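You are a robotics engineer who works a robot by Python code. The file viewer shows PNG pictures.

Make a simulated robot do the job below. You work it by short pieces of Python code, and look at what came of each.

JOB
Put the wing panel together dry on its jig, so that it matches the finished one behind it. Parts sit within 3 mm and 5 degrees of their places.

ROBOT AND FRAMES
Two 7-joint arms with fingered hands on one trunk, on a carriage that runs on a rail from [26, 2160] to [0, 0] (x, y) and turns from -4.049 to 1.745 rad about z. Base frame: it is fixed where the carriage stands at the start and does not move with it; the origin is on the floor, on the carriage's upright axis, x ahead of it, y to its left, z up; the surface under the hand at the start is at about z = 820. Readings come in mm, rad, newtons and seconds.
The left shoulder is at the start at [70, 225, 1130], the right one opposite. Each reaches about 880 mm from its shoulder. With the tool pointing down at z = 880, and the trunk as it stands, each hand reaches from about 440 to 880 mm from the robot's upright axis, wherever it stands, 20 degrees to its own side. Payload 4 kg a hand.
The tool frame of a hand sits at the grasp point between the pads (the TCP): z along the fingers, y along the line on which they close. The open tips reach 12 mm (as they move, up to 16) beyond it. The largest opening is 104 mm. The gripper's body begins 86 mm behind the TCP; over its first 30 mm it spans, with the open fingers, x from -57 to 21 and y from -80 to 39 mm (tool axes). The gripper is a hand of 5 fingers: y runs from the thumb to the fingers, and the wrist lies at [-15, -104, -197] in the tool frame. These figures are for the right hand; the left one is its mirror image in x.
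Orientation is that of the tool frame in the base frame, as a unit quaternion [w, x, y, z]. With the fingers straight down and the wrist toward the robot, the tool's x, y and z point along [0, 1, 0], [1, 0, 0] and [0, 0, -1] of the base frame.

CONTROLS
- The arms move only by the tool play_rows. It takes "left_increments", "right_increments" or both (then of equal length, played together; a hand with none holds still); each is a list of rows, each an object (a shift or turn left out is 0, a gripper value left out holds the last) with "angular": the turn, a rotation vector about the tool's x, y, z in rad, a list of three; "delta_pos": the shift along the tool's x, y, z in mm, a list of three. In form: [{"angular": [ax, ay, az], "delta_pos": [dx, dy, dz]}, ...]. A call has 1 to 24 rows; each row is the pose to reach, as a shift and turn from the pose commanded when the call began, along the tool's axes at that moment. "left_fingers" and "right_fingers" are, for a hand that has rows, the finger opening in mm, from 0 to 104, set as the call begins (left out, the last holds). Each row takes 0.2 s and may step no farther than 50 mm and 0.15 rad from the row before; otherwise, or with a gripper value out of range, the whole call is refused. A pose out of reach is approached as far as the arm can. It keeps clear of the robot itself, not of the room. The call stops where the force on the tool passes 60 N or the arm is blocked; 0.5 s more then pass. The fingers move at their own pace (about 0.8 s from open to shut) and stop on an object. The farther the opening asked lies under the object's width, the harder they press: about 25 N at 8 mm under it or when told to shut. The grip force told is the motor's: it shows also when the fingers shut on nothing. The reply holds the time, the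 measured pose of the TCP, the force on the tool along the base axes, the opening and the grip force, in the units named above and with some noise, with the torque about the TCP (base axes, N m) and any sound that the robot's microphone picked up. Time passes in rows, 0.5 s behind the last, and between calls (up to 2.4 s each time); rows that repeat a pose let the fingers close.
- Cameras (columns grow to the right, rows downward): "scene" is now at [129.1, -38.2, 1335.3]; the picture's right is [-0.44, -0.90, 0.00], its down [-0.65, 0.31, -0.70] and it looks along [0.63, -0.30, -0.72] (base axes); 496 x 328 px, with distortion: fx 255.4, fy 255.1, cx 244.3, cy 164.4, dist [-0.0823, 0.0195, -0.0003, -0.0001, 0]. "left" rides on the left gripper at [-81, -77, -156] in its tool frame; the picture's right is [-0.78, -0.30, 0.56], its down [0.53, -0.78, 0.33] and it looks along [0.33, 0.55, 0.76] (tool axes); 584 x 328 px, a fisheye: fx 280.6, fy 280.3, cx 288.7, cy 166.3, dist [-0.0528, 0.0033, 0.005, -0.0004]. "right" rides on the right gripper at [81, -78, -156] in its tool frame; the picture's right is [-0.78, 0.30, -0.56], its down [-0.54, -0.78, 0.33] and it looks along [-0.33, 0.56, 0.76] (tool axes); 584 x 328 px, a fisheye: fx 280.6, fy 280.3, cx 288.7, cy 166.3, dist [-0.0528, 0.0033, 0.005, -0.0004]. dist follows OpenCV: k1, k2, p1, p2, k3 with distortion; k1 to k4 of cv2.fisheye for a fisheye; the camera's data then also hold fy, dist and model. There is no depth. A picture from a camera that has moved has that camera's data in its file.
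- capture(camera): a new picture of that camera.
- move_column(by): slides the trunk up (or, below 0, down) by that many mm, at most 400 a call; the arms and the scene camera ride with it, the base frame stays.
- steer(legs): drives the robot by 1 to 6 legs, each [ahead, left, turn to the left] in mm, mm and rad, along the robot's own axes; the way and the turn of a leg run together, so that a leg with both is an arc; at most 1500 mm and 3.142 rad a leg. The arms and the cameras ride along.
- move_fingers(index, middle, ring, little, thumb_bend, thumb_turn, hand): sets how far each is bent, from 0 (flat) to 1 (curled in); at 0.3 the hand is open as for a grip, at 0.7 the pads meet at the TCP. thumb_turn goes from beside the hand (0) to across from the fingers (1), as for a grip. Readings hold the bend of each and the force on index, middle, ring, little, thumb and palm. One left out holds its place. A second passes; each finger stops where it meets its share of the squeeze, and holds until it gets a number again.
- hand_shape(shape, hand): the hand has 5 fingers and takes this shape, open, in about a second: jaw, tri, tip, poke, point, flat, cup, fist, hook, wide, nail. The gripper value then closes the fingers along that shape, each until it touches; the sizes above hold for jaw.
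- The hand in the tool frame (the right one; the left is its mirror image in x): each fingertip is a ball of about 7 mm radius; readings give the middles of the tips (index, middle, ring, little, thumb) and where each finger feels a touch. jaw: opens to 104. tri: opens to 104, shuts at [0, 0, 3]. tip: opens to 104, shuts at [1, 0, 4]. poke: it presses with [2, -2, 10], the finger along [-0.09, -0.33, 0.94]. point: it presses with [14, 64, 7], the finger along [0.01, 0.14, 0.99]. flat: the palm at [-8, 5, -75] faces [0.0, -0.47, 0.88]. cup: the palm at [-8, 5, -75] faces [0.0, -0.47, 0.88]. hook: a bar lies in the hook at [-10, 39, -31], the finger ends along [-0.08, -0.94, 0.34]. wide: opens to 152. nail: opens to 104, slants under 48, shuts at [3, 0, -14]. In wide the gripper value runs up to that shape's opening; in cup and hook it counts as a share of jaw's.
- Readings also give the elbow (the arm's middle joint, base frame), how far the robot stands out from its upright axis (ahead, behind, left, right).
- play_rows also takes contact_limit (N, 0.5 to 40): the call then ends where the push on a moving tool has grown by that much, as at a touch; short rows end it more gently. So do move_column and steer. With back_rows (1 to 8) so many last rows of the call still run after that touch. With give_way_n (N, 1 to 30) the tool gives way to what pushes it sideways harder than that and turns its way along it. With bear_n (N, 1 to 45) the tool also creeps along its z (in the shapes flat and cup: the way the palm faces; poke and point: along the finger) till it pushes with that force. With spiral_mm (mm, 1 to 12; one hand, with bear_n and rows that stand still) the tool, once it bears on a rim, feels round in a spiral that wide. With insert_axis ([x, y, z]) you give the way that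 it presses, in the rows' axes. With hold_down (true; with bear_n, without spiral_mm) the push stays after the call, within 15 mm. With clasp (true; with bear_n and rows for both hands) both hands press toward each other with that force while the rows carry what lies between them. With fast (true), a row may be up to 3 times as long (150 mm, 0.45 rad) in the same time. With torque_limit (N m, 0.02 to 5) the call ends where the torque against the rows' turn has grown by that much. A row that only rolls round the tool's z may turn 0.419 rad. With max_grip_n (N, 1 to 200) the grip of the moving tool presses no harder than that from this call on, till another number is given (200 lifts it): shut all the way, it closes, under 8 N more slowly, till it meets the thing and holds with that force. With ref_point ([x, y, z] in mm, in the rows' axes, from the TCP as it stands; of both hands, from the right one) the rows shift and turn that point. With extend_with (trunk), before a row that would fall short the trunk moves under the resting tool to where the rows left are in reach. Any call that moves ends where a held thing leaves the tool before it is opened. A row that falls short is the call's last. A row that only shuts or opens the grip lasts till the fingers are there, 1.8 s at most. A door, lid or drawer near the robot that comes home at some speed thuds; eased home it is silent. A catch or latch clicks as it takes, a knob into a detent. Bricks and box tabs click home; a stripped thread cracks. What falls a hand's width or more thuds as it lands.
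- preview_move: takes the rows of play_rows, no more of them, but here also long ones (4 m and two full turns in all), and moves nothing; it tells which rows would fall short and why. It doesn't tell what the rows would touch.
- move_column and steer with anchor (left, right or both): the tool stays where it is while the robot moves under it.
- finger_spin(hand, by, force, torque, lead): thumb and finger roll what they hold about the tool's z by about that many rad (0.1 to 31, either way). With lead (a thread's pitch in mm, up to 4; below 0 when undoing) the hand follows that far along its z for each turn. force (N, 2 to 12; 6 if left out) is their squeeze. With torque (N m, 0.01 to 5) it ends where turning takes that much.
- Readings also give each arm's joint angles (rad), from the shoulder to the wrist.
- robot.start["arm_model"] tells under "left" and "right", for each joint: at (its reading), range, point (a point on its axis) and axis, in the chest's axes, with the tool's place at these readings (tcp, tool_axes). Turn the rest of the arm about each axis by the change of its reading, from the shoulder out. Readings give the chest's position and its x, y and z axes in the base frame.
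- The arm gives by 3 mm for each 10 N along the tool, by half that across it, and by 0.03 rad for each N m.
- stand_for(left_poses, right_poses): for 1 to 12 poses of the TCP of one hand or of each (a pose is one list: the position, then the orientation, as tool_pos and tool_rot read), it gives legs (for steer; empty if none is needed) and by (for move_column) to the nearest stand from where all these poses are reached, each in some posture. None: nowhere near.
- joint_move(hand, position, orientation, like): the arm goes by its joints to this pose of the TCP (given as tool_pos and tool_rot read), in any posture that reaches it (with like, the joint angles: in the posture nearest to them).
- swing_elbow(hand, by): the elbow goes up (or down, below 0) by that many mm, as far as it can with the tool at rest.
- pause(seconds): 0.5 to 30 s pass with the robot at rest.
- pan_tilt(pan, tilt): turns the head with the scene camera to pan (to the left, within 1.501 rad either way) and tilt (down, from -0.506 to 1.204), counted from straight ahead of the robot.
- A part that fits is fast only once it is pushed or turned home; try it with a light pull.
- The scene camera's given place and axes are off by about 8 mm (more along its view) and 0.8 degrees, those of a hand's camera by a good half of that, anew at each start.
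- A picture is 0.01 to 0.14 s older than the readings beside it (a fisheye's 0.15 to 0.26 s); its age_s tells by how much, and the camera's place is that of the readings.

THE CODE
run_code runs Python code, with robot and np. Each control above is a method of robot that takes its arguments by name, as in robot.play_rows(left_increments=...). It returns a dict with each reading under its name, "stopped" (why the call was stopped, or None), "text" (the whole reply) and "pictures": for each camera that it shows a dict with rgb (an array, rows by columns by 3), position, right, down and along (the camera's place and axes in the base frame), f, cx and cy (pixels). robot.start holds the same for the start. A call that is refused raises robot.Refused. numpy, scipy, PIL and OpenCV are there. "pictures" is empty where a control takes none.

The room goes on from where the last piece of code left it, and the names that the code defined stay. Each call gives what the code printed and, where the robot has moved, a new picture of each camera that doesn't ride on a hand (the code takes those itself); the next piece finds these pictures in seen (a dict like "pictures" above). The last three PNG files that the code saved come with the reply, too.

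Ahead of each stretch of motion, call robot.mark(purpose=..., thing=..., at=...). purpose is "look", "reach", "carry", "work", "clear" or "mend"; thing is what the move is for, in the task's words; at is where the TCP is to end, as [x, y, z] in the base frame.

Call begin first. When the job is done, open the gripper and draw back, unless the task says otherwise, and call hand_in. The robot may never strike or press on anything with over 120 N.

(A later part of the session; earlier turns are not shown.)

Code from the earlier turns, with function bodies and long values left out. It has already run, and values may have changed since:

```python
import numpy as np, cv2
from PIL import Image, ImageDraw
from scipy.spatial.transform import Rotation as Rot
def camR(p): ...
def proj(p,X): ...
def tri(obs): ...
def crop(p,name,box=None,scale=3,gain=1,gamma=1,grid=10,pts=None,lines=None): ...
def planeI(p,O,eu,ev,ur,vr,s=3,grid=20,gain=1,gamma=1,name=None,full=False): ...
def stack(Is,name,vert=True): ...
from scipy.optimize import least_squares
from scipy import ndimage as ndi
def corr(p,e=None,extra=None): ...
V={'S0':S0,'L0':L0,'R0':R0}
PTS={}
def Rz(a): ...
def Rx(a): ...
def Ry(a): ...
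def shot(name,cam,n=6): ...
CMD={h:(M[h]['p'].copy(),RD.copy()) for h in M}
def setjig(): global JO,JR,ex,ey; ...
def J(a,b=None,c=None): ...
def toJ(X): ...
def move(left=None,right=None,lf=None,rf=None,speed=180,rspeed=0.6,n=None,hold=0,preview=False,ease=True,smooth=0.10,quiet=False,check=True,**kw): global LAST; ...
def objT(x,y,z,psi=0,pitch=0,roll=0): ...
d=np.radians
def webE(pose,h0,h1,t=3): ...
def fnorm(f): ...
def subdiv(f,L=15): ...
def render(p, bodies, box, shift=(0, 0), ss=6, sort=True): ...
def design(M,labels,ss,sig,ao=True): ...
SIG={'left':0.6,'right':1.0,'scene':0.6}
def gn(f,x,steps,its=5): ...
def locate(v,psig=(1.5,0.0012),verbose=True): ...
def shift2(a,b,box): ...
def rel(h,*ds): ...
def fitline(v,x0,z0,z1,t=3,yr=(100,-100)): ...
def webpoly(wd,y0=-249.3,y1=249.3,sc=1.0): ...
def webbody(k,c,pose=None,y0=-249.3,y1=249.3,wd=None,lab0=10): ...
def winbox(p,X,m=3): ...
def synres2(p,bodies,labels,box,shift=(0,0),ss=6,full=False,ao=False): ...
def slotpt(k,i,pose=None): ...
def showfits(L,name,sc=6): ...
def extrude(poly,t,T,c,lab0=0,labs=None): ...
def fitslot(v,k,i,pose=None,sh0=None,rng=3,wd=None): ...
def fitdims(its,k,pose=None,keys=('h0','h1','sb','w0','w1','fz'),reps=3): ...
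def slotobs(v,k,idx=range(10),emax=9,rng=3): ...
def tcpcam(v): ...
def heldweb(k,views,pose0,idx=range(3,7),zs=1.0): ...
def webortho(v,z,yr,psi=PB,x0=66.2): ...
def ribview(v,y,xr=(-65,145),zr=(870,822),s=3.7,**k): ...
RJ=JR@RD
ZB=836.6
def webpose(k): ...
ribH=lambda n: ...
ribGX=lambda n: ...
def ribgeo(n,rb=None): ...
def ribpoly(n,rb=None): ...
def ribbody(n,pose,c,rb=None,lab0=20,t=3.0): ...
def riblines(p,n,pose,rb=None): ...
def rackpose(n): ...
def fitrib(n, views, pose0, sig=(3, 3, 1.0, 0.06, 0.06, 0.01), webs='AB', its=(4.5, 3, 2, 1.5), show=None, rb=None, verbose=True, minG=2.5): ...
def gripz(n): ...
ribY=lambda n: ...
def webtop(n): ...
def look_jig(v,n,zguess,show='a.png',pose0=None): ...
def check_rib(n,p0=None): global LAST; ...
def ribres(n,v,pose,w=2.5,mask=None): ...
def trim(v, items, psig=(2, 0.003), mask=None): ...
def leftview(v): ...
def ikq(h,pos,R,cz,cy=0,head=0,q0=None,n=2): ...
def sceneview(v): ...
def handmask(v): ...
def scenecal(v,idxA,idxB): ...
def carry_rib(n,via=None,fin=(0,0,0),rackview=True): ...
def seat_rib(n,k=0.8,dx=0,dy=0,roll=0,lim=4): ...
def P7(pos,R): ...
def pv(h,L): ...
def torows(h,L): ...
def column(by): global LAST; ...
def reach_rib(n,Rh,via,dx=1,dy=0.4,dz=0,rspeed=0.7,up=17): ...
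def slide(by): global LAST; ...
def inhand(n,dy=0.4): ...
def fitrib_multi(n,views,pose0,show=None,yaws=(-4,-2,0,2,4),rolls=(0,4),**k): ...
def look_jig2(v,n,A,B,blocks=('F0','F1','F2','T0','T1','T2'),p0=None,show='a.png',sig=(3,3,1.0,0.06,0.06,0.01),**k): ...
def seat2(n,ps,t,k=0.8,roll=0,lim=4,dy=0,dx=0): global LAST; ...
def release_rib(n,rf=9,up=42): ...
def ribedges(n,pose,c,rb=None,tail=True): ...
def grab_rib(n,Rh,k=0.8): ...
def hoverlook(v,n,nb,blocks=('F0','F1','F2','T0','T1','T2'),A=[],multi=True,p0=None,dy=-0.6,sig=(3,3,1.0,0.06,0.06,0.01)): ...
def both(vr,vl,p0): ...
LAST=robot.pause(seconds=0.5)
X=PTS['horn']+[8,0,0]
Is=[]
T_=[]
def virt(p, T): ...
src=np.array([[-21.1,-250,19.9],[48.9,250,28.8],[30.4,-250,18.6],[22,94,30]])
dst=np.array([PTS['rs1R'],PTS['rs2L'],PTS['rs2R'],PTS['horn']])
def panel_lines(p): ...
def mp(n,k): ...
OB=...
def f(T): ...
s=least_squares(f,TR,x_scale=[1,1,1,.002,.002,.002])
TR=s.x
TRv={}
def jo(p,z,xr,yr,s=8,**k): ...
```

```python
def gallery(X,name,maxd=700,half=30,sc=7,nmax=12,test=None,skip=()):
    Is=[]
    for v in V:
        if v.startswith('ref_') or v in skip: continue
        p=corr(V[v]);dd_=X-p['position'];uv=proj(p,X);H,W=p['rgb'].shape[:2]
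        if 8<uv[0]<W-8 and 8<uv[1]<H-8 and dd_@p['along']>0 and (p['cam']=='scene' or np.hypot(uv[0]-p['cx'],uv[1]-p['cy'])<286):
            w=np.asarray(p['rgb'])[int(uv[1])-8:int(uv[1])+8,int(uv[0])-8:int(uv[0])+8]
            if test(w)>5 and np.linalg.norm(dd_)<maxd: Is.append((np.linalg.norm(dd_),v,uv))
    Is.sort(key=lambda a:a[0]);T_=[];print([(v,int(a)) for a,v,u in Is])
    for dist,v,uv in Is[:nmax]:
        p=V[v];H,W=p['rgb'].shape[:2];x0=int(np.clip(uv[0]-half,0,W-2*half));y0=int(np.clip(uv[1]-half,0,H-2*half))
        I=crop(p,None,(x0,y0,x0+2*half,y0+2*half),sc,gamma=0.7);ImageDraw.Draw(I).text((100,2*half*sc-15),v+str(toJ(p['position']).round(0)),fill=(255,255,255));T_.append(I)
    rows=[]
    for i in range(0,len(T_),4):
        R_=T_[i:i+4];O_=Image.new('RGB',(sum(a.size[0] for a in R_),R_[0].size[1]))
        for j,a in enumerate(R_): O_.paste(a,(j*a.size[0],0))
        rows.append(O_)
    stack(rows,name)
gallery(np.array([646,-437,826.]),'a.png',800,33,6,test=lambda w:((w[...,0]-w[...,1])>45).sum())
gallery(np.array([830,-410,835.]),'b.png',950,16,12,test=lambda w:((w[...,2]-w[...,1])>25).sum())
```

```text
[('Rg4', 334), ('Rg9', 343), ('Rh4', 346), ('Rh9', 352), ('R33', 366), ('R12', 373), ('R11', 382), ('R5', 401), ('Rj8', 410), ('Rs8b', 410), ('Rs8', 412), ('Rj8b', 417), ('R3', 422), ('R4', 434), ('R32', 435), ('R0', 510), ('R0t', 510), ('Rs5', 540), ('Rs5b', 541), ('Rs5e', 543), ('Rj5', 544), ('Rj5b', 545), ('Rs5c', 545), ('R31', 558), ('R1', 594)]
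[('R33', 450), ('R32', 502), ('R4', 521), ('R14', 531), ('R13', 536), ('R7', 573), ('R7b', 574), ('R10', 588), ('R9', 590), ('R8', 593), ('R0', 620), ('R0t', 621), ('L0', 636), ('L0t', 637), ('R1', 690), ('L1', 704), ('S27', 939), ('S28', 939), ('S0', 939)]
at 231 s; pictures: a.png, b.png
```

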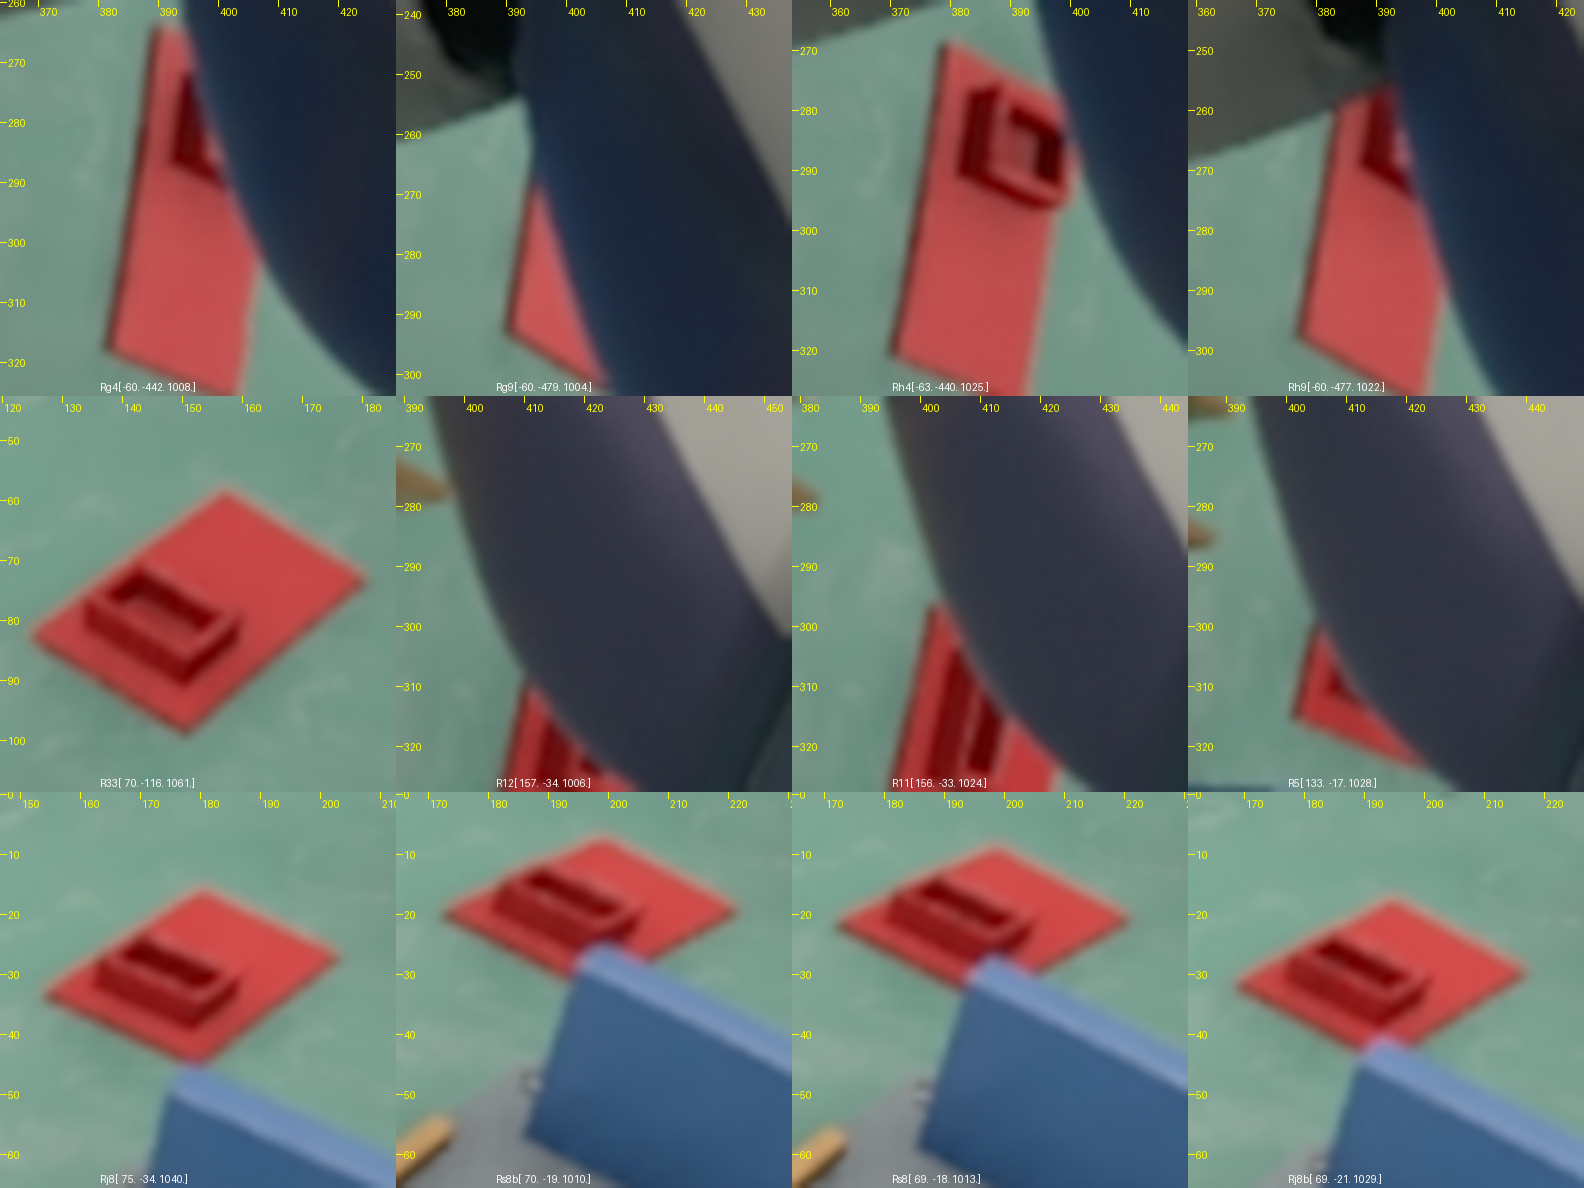

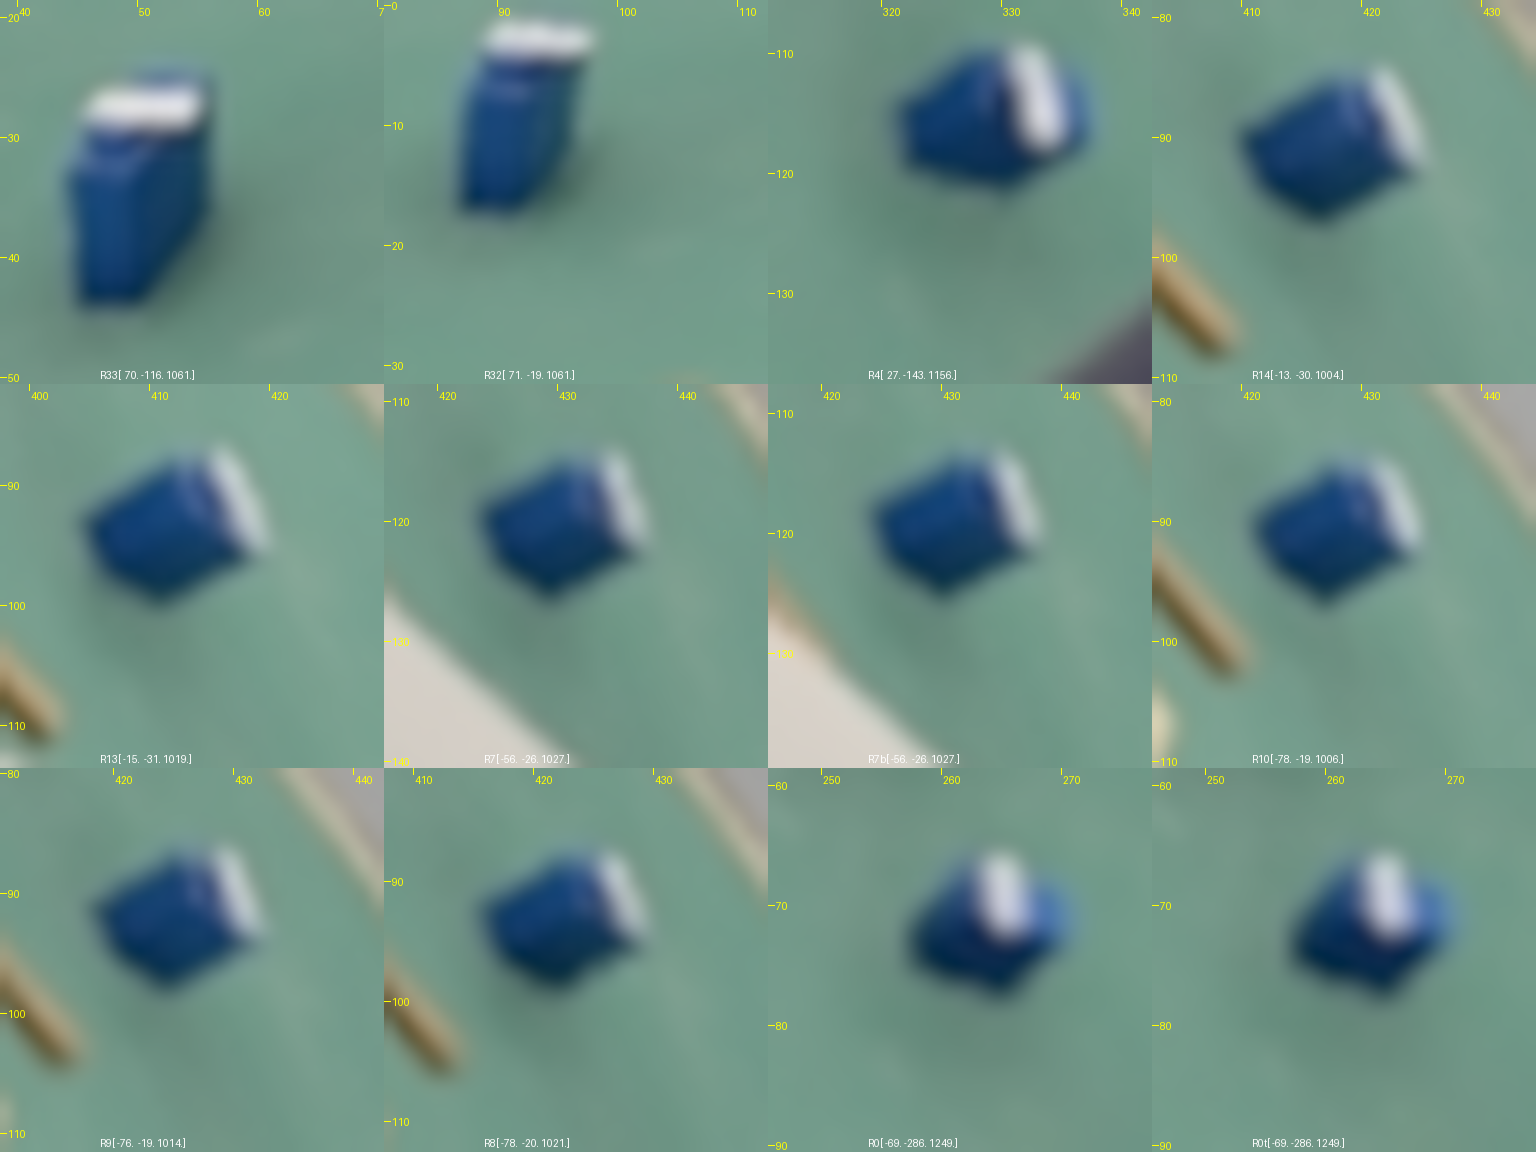

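```python
def boxf(x0,x1,y0,y1,z0,z1,T,labs):
    # labs: top,-x,+x,-y,+y
    P=lambda x,y,z:T(np.array([x,y,z],float))
    return [(np.array([P(x0,y0,z1),P(x1,y0,z1),P(x1,y1,z1),P(x0,y1,z1)]),labs[0]),
            (np.array([P(x0,y0,z0),P(x0,y0,z1),P(x0,y1,z1),P(x0,y1,z0)]),labs[1]),
            (np.array([P(x1,y0,z0),P(x1,y1,z0),P(x1,y1,z1),P(x1,y0,z1)]),labs[2]),
            (np.array([P(x0,y0,z0),P(x1,y0,z0),P(x1,y0,z1),P(x0,y0,z1)]),labs[3]),
            (np.array([P(x0,y1,z0),P(x0,y1,z1),P(x1,y1,z1),P(x1,y1,z0)]),labs[4])]
TD=dict(L=67.,W=45.,t=2.,xs=17.5,ys=0.,a=8.5,b=14.,w=2.,h=8.,sk=0.0564)
def traybodies(pose,c,td=None):
    td=td or TD;O,Ro=objT(*pose);T=lambda v:O+Ro@v
    T2=lambda v:T(np.array([v[0]*(td['L']+td['sk']*v[1]),v[1],v[2]]))
    B=[boxf(0,1,-td['W']/2,td['W']/2,0,td['t'],T2,(1,2,2,2,2))]
    x0,x1,y0,y1,w,z0,z1=td['xs']-td['a'],td['xs']+td['a'],td['ys']-td['b'],td['ys']+td['b'],td['w'],td['t'],td['t']+td['h']
    B.append([boxf(x0,x1,y0,y1,0,z0,T,(3,0,0,0,0))[0]])
    Wl=[boxf(x0,x0+w,y0+w,y1-w,z0,z1,T,(4,5,9,0,0))[:3],boxf(x1-w,x1,y0+w,y1-w,z0,z1,T,(4,10,6,0,0))[:3]]
    We=[boxf(x0,x1,y0,y0+w,z0,z1,T,(4,5,6,7,11)),boxf(x0,x1,y1-w,y1,z0,z1,T,(4,5,6,11,8))]
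    cl=Ro.T@(c-O);Wl=Wl if cl[0]>td['xs'] else Wl[::-1];We=We if cl[1]>td['ys'] else We[::-1]
    return B+[We[0]]+Wl+[We[1]]
TL=list(range(1,12))
def objlines(p,B): return [proj(p,np.vstack([subdiv(f),f[:1]])) for b in B for f,l in b if fnorm(f)@(p['position']-f.mean(0))>0]
def synresm(p,B,labels,box,mask=None,shift=(0,0),ss=4,ao=True,full=False):
    A=design(render(p,B,box,shift,ss,sort=False),labels,ss,SIG[p['cam']],ao);x0,y0,x1,y1=box
    Y=np.asarray(p['rgb'],np.float32)[y0:y1,x0:x1].reshape(-1,3)
    ok=np.ones(len(Y),bool) if mask is None else ~mask[y0:y1,x0:x1].ravel()
    co=np.linalg.solve(A[ok].T@A[ok]+1e-2*np.eye(A.shape[1]),A[ok].T@Y[ok]);r=(A@co-Y)*ok[:,None]
    return (r,(A@co).reshape(y1-y0,x1-x0,3)) if full else r
def bbox(p,B,m=4):
    uv=proj(p,np.concatenate([f for b in B for f,l in b]));H,W=p['rgb'].shape[:2]
    lo=np.maximum(np.floor(uv.min(0)).astype(int)-m,0);hi=np.minimum(np.ceil(uv.max(0)).astype(int)+m+1,[W,H]);return (lo[0],lo[1],hi[0],hi[1])
def bluemask(v,it=2):
    im=np.asarray(V[v]['rgb']);return ndi.binary_dilation((im[...,2]-im[...,1]>6)&(im[...,2]-im[...,0]>6),iterations=it)
ZTAB=821.9
c=toJ((PTS['trFL']+PTS['trNL'])/2);tp=np.array([c[0],c[1],ZTAB,d(-93),0,0]);print(tp)
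vs=['R33','Rj8','Rh4','R0'];cams={v:corr(V[v]) for v in vs}
boxes={v:bbox(cams[v],traybodies(tp,cams[v]['position']),6) for v in vs};masks={v:bluemask(v) for v in vs}
keys=['L','W','t','xs','ys','a','b','w','h']
def unpack(x): return np.array([x[0],x[1],x[2],x[3],0,0]),{**TD,**dict(zip(keys,x[4:13]))},x[13:].reshape(-1,2)
x00=np.concatenate([tp[:4],[TD[k] for k in keys],np.zeros(2*len(vs))]);pri=np.array([9,9,1,.1,5,5,1,5,3,3,3,1,4]+[0.8]*2*len(vs))
def f(x):
    ps,td,sh=unpack(x);return np.concatenate([synresm(cams[v],traybodies(ps,cams[v]['position'],td),TL,boxes[v],masks[v],sh[i]).ravel()/12 for i,v in enumerate(vs)]+[(x-x00)/pri])
x,e=gn(f,x00,[.4,.4,.4,.008]+[.4]*9+[.3]*2*len(vs),8);tp,td,sh=unpack(x);print(tp[:3],np.degrees(tp[3]),{k:round(float(u),1) for k,u in td.items()},sh,e*12)
Is=[]
for i,v in enumerate(vs):
    r,im=synresm(cams[v],traybodies(tp,cams[v]['position'],td),TL,boxes[v],masks[v],sh[i],full=True);Is.append((v,dict(box=boxes[v],im=im)))
showfits(Is,'a.png',6)
```

```text
[ 213.26 -326.61  821.9    -1.62    0.      0.  ]
[ 213.96 -327.51  821.89] -92.66569113230506 {'L': 66.8, 'W': 44.8, 't': 2.2, 'xs': 17.2, 'ys': -0.1, 'a': 9.3, 'b': 14.9, 'w': 2.8, 'h': 8.7, 'sk': 0.1} [[-0.2   0.22]
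 [-0.46 -0.29]
 [-0.45  0.75]
 [-0.3  -0.05]] 5.54457953747545
at 231 s; pictures: a.png
```

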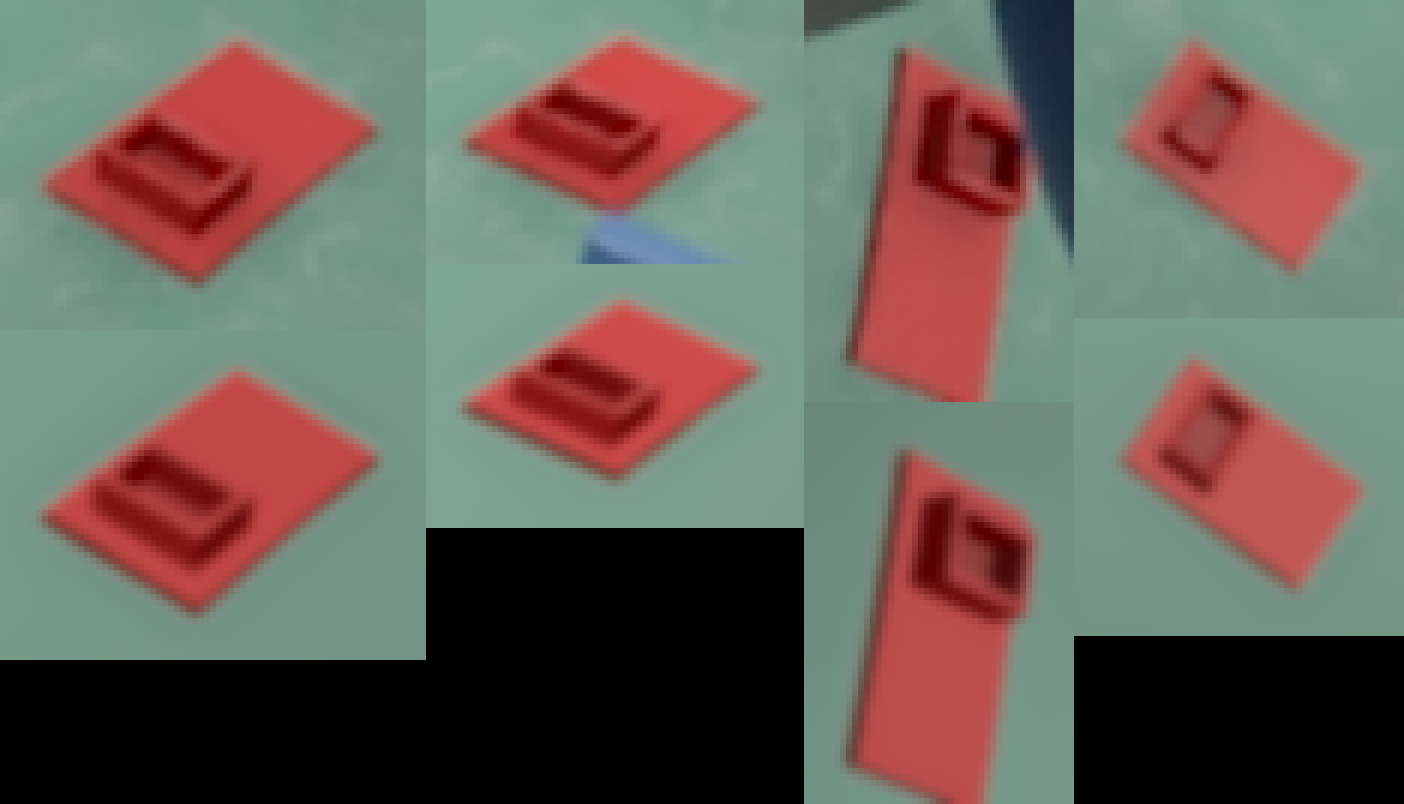

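```python
TD.update(td);TP=tp.copy()
SD=dict(a=6.,b=11.5,h=23.,hy=-5.,hx0=-4.,hx1=14.,hw=2.5,hz0=26.,hz1=28.,r=4.5)
def servobodies(pose,c,sd=None):
    sd=sd or SD;O,Ro=objT(*pose);T=lambda v:O+Ro@v
    return [boxf(-sd['a'],sd['a'],-sd['b'],sd['b'],0,sd['h'],T,(1,2,3,4,5)),
            boxf(-sd['r'],sd['r'],sd['hy']-sd['r'],sd['hy']+sd['r'],sd['h'],sd['hz0'],T,(6,7,7,7,7)),
            boxf(sd['hx0'],sd['hx1'],sd['hy']-sd['hw'],sd['hy']+sd['hw'],sd['hz0'],sd['hz1'],T,(8,9,9,9,9))]
SL=list(range(1,10))
hc=tri([(corr(V['R33']),(50.8,27.5)),(corr(V['R4']),(332.8,113.7)),(corr(V['R0']),(264.8,69.3)),(corr(V['R14']),(423.3,88.3))]);print(toJ(hc[0]),hc[1])
vs=['R33','R4','R14','R0','R32','L0'];cams={v:corr(V[v]) for v in vs};h_=toJ(hc[0])
def sp(yaw): 
    o=h_[:2]-(Rz(yaw)@np.array([5,-5,0]))[:2];return np.array([o[0],o[1],ZTAB,yaw,0,0])
boxes={}
for v in vs:
    uv=proj(cams[v],hc[0]-[0,0,13]);k=int(24*281/np.linalg.norm(hc[0]-cams[v]['position']))+4
    boxes[v]=(int(uv[0])-k,max(0,int(uv[1])-k),min(584,int(uv[0])+k),int(uv[1])+k)
sc=[(sum((synresm(cams[v],servobodies(sp(d(a)),None),SL,boxes[v])**2).sum() for v in vs),a) for a in range(-180,180,10)];sc.sort();print([(int(s_/1000),a) for s_,a in sc[:8]])
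sp0=sp(d(sc[0][1]));keys=list(SD)
def unpack(x): return np.array([x[0],x[1],x[2],x[3],0,0]),{**SD,**dict(zip(keys,x[4:14]))},x[14:].reshape(-1,2)
x00=np.concatenate([sp0[:4],[SD[k] for k in keys],np.zeros(2*len(vs))]);pri=np.array([9,9,0.5,.3,1,1,3,3,3,3,1,3,3,1.5]+[0.8]*2*len(vs))
def f(x):
    ps,sd,sh=unpack(x);return np.concatenate([synresm(cams[v],servobodies(ps,None,sd),SL,boxes[v],None,sh[i]).ravel()/12 for i,v in enumerate(vs)]+[(x-x00)/pri])
x,e=gn(f,x00,[.4,.4,.4,.02]+[.4]*10+[.3]*2*len(vs),10);SP,sd,sh=unpack(x);print(SP[:3],np.degrees(SP[3]),{k:round(float(u),1) for k,u in sd.items()},sh,e*12)
Is=[]
for i,v in enumerate(vs):
    r,im=synresm(cams[v],servobodies(SP,None,sd),SL,boxes[v],None,sh[i],full=True);Is.append((v,dict(box=boxes[v],im=im)))
showfits(Is,'a.png',8)
```

```text
[ 403.04 -325.74  849.5 ] [array([-0.4, -0.1]), array([-0.8,  0.8]), array([ 0.5, -0.3]), array([ 0.2, -0. ])]
[(1282, -150), (1306, -160), (1609, -140), (1629, -170), (1928, -180), (2132, -130), (2213, 170), (2380, 20)]
[ 408.68 -326.79  822.93] -151.54449232701958 {'a': 5.9, 'b': 10.3, 'h': 20.5, 'hy': -4.1, 'hx0': -5.3, 'hx1': 11.0, 'hw': 2.4, 'hz0': 25.5, 'hz1': 26.5, 'r': 4.1} [[ 1.12  0.18]
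 [ 1.51 -0.4 ]
 [-0.21  0.76]
 [ 0.58  0.36]
 [ 0.11  0.02]
 [-0.11  0.07]] 6.777627379216789
at 231 s; pictures: a.png
```

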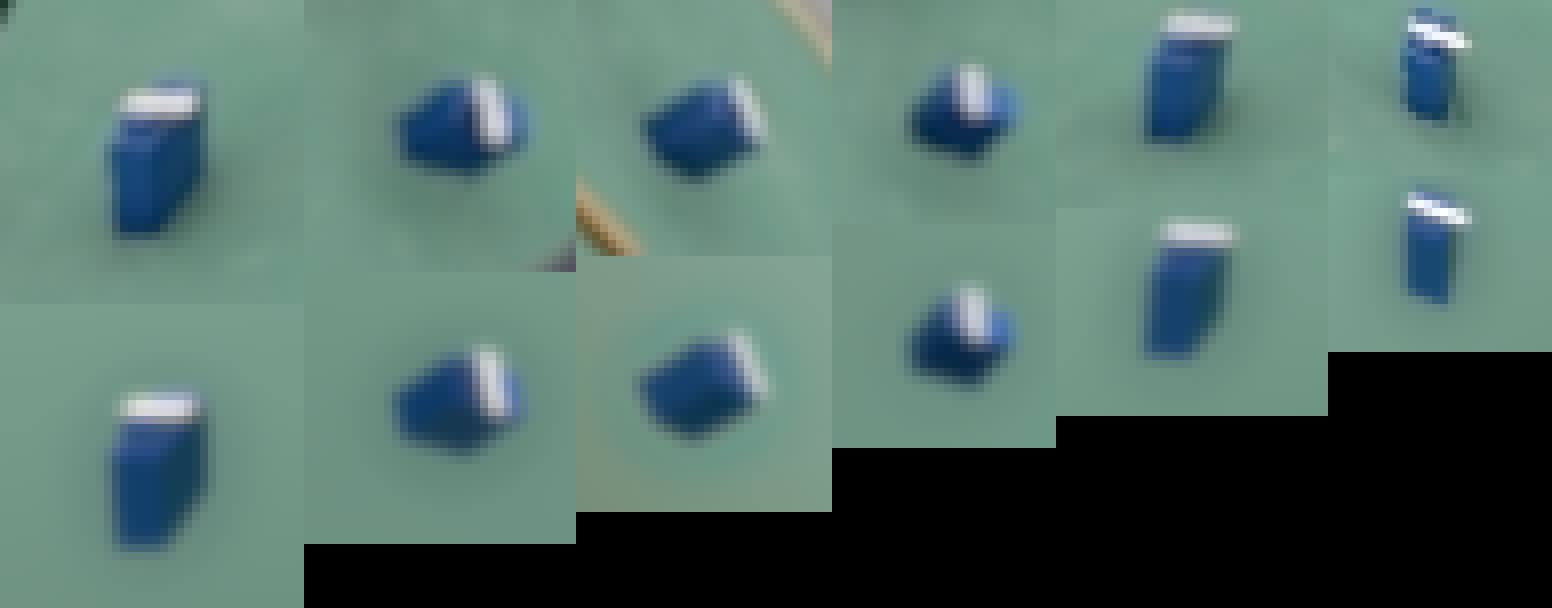

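```python
SD.update(sd)
def RS(yaw,tilt,pitch=0): return Rz(d(yaw))@RJ@Ry(d(tilt))@Rx(d(pitch))
c=toJ(CMD['right'][0]);R0_=CMD['right'][1]
for tl in (30,35,40,45):
    Rs_=RS(-61.5,tl);Rt_=RS(-2.7,tl);out=[]
    for ext in (0,10,20,30):
        L=[(J(c[0],c[1],930),R0_),(J(120,0,960),RS(30,5)),(J(250,-200,950),RS(-30,tl*0.7)),(J(380,-327,890),Rs_),(J(408.7+ext,-326.8,865),Rs_),(J(408.7+ext,-326.8,842),Rs_),(J(400,-327,875),Rs_),(J(213,-345,875),Rt_),(J(213,-345,844),Rt_),(J(213,-345,900),Rt_),(J(213,-345,880),RS(-92.7,0)),(J(213,-345,834),RS(-92.7,0)),(J(213,-345,910),RS(-92.7,0)),(J(100,-100,920),RS(-30,0)),(J(20,100,910),Ry(d(17))@RS(0,0)),(J(20,100,866),Ry(d(17))@RS(0,0))]
        t_=pv('right',L);out.append('ok' if 'every row' in t_ else t_[28:130])
    print(tl,out)
```

```text
30 ['ok', 'ok', ' row 5, 6 (row 5: the arm is stretched; short by 8.0 mm and 0.0 rad; another posture of the arm reache', ' row 5, 6 (row 5: the arm is stretched; short by 18.0 mm and 0.0 rad; another posture of the arm reach']
35 ['ok', 'ok', 'ok', ' row 5, 6 (row 5: the arm is stretched; short by 8.0 mm and 0.0 rad; another posture of the arm reache']
40 ['ok', 'ok', 'ok', ' row 6 (row 6: joint 4 at its end (1 is at the shoulder); short by 20.0 mm and 0.0 rad; another postur']
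45 ['ok', 'ok', 'ok', 'ok']
at 231 s; pictures: scene
```

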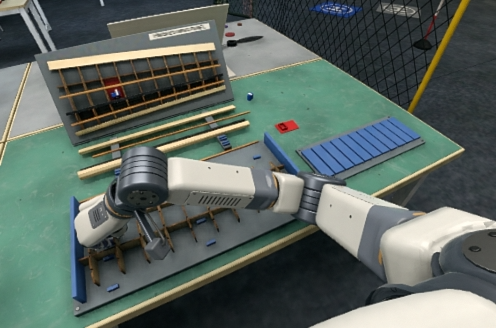

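```python
import inspect
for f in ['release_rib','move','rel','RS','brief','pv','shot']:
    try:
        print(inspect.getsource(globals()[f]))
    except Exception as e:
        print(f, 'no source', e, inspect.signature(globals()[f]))
print({h:(np.round(toJ(CMD[h][0]),1)) for h in CMD})
print(SP,TP)
```

```text
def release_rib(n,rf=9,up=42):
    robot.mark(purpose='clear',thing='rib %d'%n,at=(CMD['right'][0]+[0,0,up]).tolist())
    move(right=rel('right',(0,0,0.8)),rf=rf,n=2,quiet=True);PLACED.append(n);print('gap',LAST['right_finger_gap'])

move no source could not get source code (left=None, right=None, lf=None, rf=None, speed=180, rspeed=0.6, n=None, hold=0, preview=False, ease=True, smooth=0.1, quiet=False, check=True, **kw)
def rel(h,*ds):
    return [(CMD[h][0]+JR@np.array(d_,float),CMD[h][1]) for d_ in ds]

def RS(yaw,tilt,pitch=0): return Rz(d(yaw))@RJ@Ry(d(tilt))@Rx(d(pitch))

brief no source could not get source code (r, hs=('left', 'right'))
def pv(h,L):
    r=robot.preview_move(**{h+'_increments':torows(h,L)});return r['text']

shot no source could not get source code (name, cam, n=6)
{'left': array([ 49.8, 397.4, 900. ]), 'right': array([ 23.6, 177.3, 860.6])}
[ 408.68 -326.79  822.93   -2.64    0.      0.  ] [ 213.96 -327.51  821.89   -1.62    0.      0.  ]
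at 231 s; pictures: none, as the robot has not moved
```

```python
from PIL import Image
a=shot('c3_L','left',4); b=shot('c3_S','scene',4); c=shot('c3_R','right',4)
def sv(p,f,s=2):
    im=Image.fromarray(np.clip(p['rgb'],0,255).astype('uint8')); im=im.resize((im.width*s,im.height*s),Image.LANCZOS); im.save(f)
sv(V['c3_L'],'a.png');sv(V['c3_S'],'b.png');sv(V['c3_R'],'c.png')
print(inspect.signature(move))
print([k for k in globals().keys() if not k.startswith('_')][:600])
```

```text
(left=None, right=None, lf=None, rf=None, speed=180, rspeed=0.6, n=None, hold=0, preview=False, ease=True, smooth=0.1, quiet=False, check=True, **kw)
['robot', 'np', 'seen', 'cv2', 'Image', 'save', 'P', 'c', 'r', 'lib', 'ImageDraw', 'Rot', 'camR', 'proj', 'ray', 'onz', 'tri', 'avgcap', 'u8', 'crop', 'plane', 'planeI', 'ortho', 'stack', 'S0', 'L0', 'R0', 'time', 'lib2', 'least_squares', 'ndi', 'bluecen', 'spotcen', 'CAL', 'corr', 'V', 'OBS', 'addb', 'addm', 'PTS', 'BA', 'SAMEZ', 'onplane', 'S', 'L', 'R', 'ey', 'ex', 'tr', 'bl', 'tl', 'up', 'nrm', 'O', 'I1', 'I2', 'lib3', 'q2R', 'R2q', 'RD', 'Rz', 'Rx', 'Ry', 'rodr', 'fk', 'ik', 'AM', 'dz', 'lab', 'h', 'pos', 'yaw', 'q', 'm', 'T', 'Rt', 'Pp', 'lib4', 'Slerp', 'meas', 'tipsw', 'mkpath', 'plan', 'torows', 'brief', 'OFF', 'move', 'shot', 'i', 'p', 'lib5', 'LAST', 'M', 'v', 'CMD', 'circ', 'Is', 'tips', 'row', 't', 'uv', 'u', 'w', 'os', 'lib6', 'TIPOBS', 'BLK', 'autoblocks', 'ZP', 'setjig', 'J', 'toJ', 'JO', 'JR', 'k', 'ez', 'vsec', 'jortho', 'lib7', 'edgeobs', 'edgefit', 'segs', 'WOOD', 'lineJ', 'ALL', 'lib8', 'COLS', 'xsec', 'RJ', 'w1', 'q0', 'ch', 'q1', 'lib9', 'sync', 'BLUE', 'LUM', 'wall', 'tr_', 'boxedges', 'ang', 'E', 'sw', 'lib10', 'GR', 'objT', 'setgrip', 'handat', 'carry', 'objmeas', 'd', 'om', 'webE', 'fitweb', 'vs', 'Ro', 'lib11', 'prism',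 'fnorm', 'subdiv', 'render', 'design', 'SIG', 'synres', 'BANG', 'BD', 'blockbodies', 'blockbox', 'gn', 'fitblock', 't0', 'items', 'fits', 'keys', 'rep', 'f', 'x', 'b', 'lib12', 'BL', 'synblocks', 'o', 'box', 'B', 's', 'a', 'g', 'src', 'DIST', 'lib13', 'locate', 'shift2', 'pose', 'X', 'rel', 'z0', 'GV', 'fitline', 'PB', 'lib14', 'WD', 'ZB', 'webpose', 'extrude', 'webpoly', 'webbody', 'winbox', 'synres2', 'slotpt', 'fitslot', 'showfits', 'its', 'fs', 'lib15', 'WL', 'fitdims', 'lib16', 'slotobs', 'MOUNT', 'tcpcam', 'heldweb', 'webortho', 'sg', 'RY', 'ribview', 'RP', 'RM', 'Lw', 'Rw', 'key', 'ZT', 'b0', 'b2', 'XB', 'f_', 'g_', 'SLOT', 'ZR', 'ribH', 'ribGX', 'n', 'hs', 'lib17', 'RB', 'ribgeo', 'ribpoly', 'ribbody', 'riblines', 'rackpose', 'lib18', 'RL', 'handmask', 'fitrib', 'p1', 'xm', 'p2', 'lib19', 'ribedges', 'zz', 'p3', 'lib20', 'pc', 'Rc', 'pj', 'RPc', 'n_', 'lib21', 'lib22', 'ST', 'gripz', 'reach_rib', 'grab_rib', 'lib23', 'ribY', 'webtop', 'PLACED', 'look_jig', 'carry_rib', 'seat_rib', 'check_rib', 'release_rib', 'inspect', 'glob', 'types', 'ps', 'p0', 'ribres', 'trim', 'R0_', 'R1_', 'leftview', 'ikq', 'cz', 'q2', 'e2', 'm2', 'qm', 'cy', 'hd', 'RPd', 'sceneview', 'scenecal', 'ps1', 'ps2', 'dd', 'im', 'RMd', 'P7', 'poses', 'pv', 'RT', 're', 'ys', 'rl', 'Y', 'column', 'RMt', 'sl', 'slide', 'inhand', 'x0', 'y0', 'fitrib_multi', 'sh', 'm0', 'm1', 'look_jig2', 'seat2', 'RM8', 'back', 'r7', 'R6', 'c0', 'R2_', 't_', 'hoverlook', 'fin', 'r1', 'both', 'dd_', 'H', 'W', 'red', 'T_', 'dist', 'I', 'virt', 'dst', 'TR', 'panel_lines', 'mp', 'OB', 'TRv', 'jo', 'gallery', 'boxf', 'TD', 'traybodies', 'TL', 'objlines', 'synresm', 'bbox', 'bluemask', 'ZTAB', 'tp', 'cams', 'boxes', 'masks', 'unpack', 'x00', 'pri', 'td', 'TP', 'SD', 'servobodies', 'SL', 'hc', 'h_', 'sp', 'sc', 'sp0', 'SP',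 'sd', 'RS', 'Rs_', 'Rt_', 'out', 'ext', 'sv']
at 231 s; pictures: a.png, b.png, c.png
```

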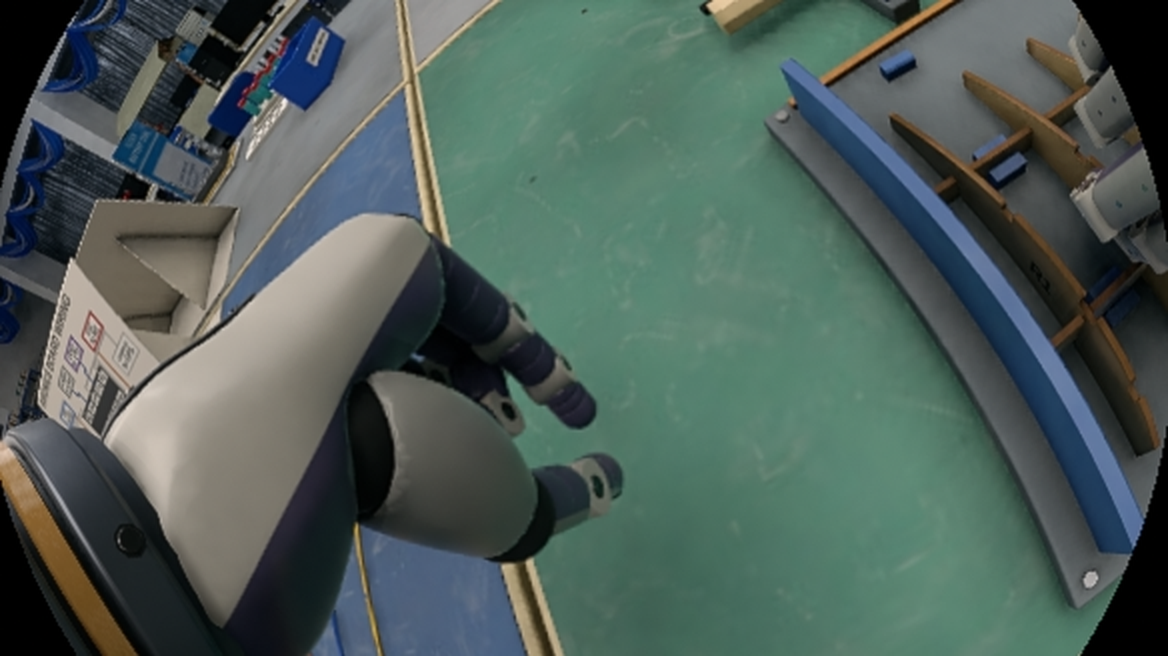

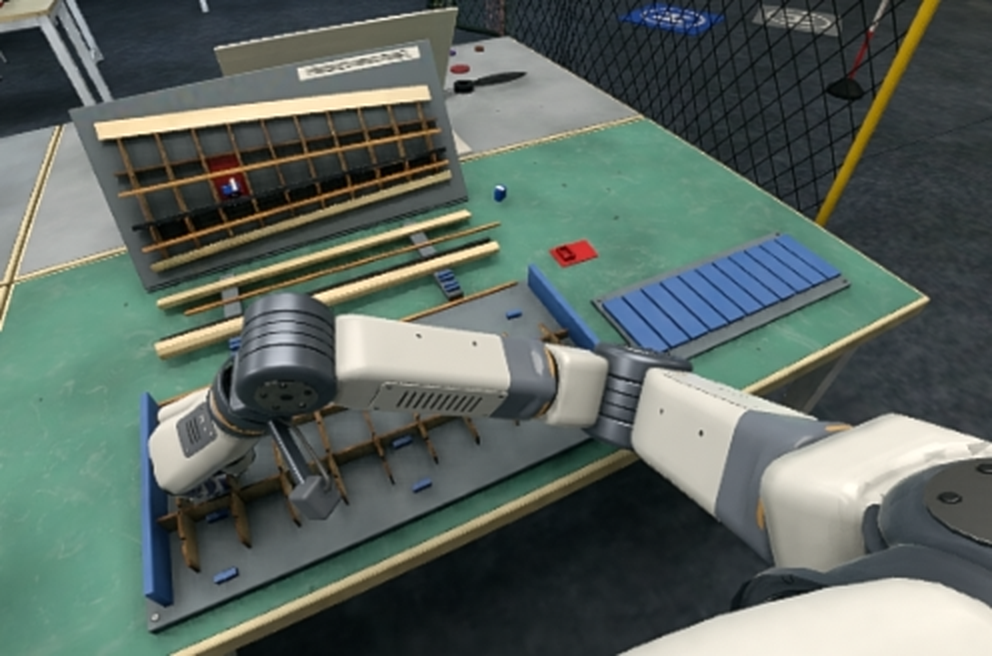

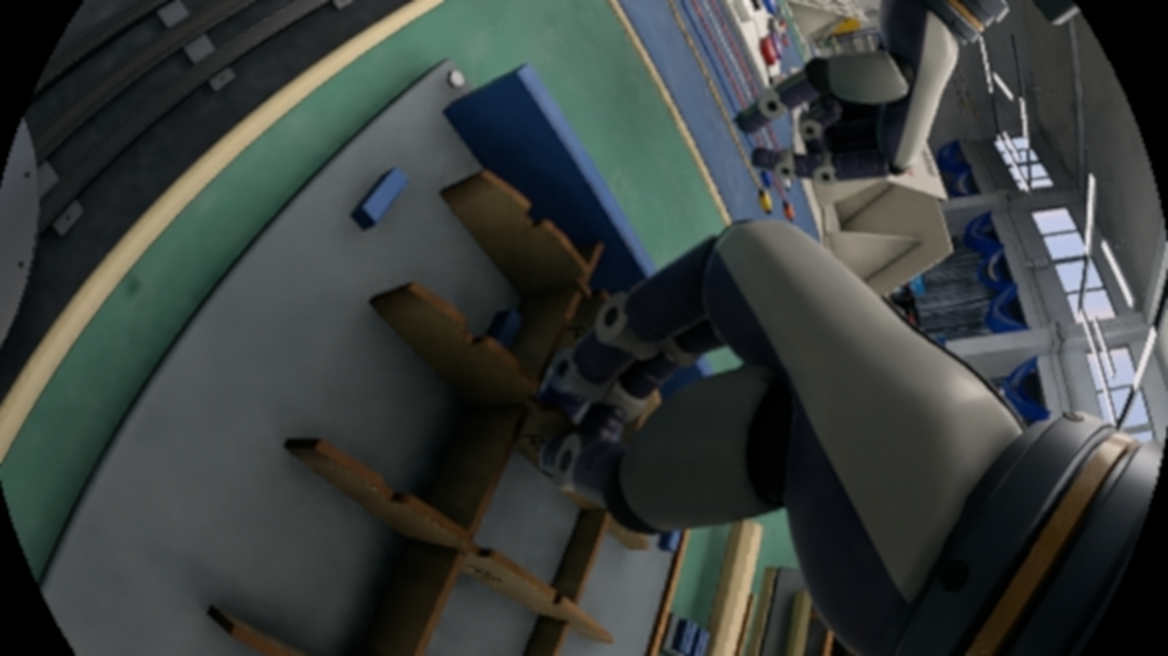

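```python
release_rib(2,up=68)
c0=toJ(CMD['right'][0])
move(right=[(J(c0[0],c0[1],930),CMD['right'][1])],speed=140,hold=1)
shot('r2_after_L','left',4); shot('r2_after_R','right',4)
crop(V['r2_after_L'],'a.png',(400,0,584,260),4,gamma=0.7)
sv(V['r2_after_R'],'b.png')
```

```text
gap 9.3
right J [ 21.44 175.56 930.1 ] err [-2.16 -1.7   0.1 ] [-0.07 -0.34 -0.09] F [-0.8  0.5  0.6] T [-0.04  0.03  0.  ] gap 9.3 grip 0.0 ff [0.1, 0.0, 0.1, 0.0, 0.1, 0.0]
at 234 s; pictures: scene, a.png, b.png
```

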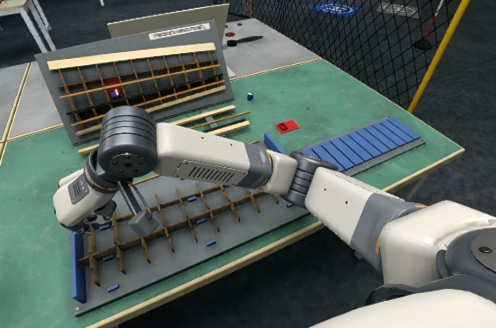

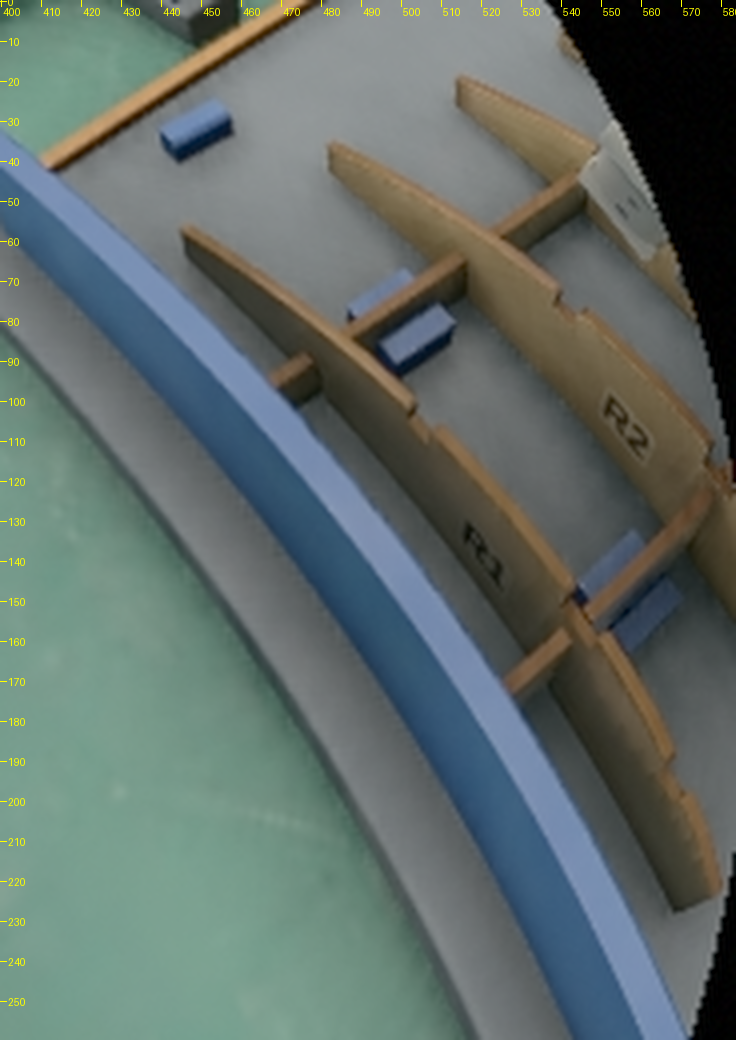

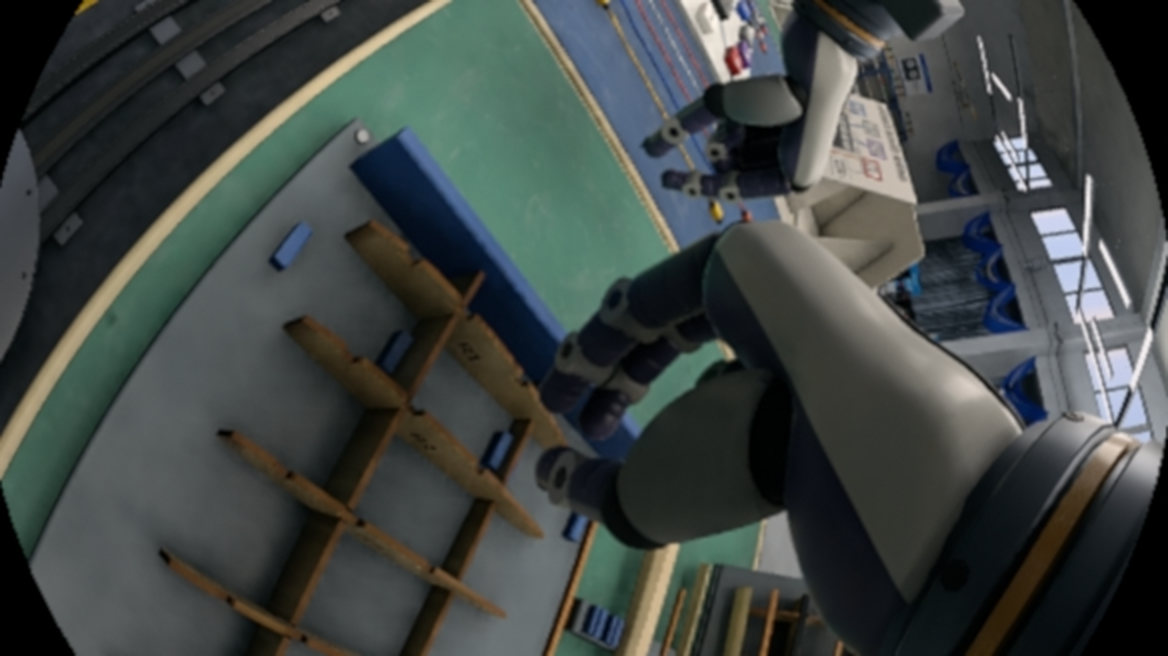

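```python
print([k for k in LAST.keys()])
print(LAST['text'][-1500:])
for nm,R_ in [('RS(-61.5,35)',RS(-61.5,35)),('RS(-2.7,35)',RS(-2.7,35)),('RS(-92.7,0)',RS(-92.7,0))]:
    print(nm, np.round(JR.T@R_,2).T.tolist(), 'wrist',np.round(JR.T@R_@np.array([-15,-104,-197.])),'cam',np.round(JR.T@R_@np.array([81,-78,-156.])))
print(SD,TD)
```

```text
['stopped', 'text', 'clock', 'left_tool_pos', 'left_tool_rot', 'left_ft_force', 'left_torque', 'left_finger_gap', 'left_grip_force', 'left_shape', 'left_bend', 'left_finger forces', 'left_fingertips', 'left_joint angles', 'left_elbow', 'right_tool_pos', 'right_tool_rot', 'right_ft_force', 'right_torque', 'right_finger_gap', 'right_grip_force', 'right_shape', 'right_bend', 'right_finger forces', 'right_fingertips', 'right_joint angles', 'right_elbow', "right joints allow a turn about the tool's z of", 'trunk travel left (down, up)', 'robot x, y, heading', 'stands out', 'chest position', 'chest axes', 'head pan, tilt', 'pictures']
clock: 234.1
left_tool_pos: [493.6, 323.9, 901.2]
left_tool_rot: [0.001, 0.714, 0.7, -0.001]
left_ft_force: [-0.3, 0.0, -0.7]
left_torque: [0.0, 0.04, -0.02]
left_finger_gap: 8.9
left_grip_force: 0.0
left_shape: tip
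left_bend: [0.65, 0.93, 0.95, 0.96, 0.66, 1.0]
left_finger forces: [0.1, 0.1, 0.0, 0.0, 0.0, 0.0]
left_fingertips: [[-0.7, 11.5, 4.0], [9.8, -3.7, -46.6], [24.7, -8.0, -55.5], [35.2, -8.4, -62.4], [0.6, -12.9, 3.5]]
left_joint angles: [0.436, 1.134, -0.347, 2.178, 0.895, -1.389, 0.686]
left_elbow: [150.8, 529.2, 1003.5]
right_tool_pos: [463.3, 100.5, 930.1]
right_tool_rot: [0.192, -0.017, 0.981, 0.011]
right_ft_force: [-0.8, 0.5, 0.6]
right_torque: [-0.04, 0.03, 0.0]
right_finger_gap: 9.3
right_grip_force: 0.0
right_shape: tri
right_bend: [0.67, 0.67, 0.95, 0.96, 0.67, 1.0]
right_finger forces: [0.1, 0.0, 0.1, 0.0, 0.1, 0.0]
right_fingertips: [[8.8, 13.1, 3.7], [-8.7, 11.8, 3.7], [-25.2, -6.3, -56.2], [-35.4, -8.4, -62.3], [-0.4, -11.9, 2.8]]
right_joint angles: [0.977, 0.204, -0.993, 1.957, 0.915, -1.412, -0.339]
right_elbow: [353.4, -279.4, 951.8]
right joints allow a turn about the tool's z of: [1.745, -3.142]
trunk travel left (down, up): [-625.0, 315.0]
robot x, y, heading: [1.0, -1.7, -0.002]
stands out: [537.0, 228.0, 2382.0, 348.0]
chest position: [0.0, 0.0, 1130.8]
chest axes: [[1.0, 0.0001, 0.0], [-0.0001, 1.0, 0.0], [0.0, 0.0, 1.0]]
head pan, tilt: [-0.452, 0.801]
RS(-61.5,35) [[0.72, 0.39, 0.57], [0.48, -0.88, 0.0], [0.5, 0.27, -0.82]] wrist [-160.   32.  153.] cam [-58.  58. 174.]
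RS(-2.7,35) [[0.04, 0.82, 0.57], [1.0, -0.05, 0.0], [0.03, 0.57, -0.82]] wrist [-110. -120.  153.] cam [-79. -19. 174.]
RS(-92.7,0) [[1.0, -0.05, 0.0], [-0.05, -1.0, 0.0], [0.0, 0.0, -1.0]] wrist [-10. 105. 197.] cam [ 85.  74. 156.]
{'a': np.float64(5.893372839800646), 'b': np.float64(10.32055059082511), 'h': np.float64(20.538466198691804), 'hy': np.float64(-4.14358132160194), 'hx0': np.float64(-5.318947191628987), 'hx1': np.float64(10.968839698408242), 'hw': np.float64(2.3827179298129666), 'hz0': np.float64(25.50234501659808), 'hz1': np.float64(26.512398260545734), 'r': np.float64(4.0685828398481245)} {'L': np.float64(66.81919567385222), 'W': np.float64(44.78056640583142), 't': np.float64(2.1861805923651296), 'xs': np.float64(17.192784537995678), 'ys': np.float64(-0.13887960305502461), 'a': np.float64(9.288767344342281), 'b': np.float64(14.864821842698195), 'w': np.float64(2.8346610646834884), 'h': np.float64(8.665462903955097), 'sk': 0.0564}
at 234 s; pictures: none, as the robot has not moved
```

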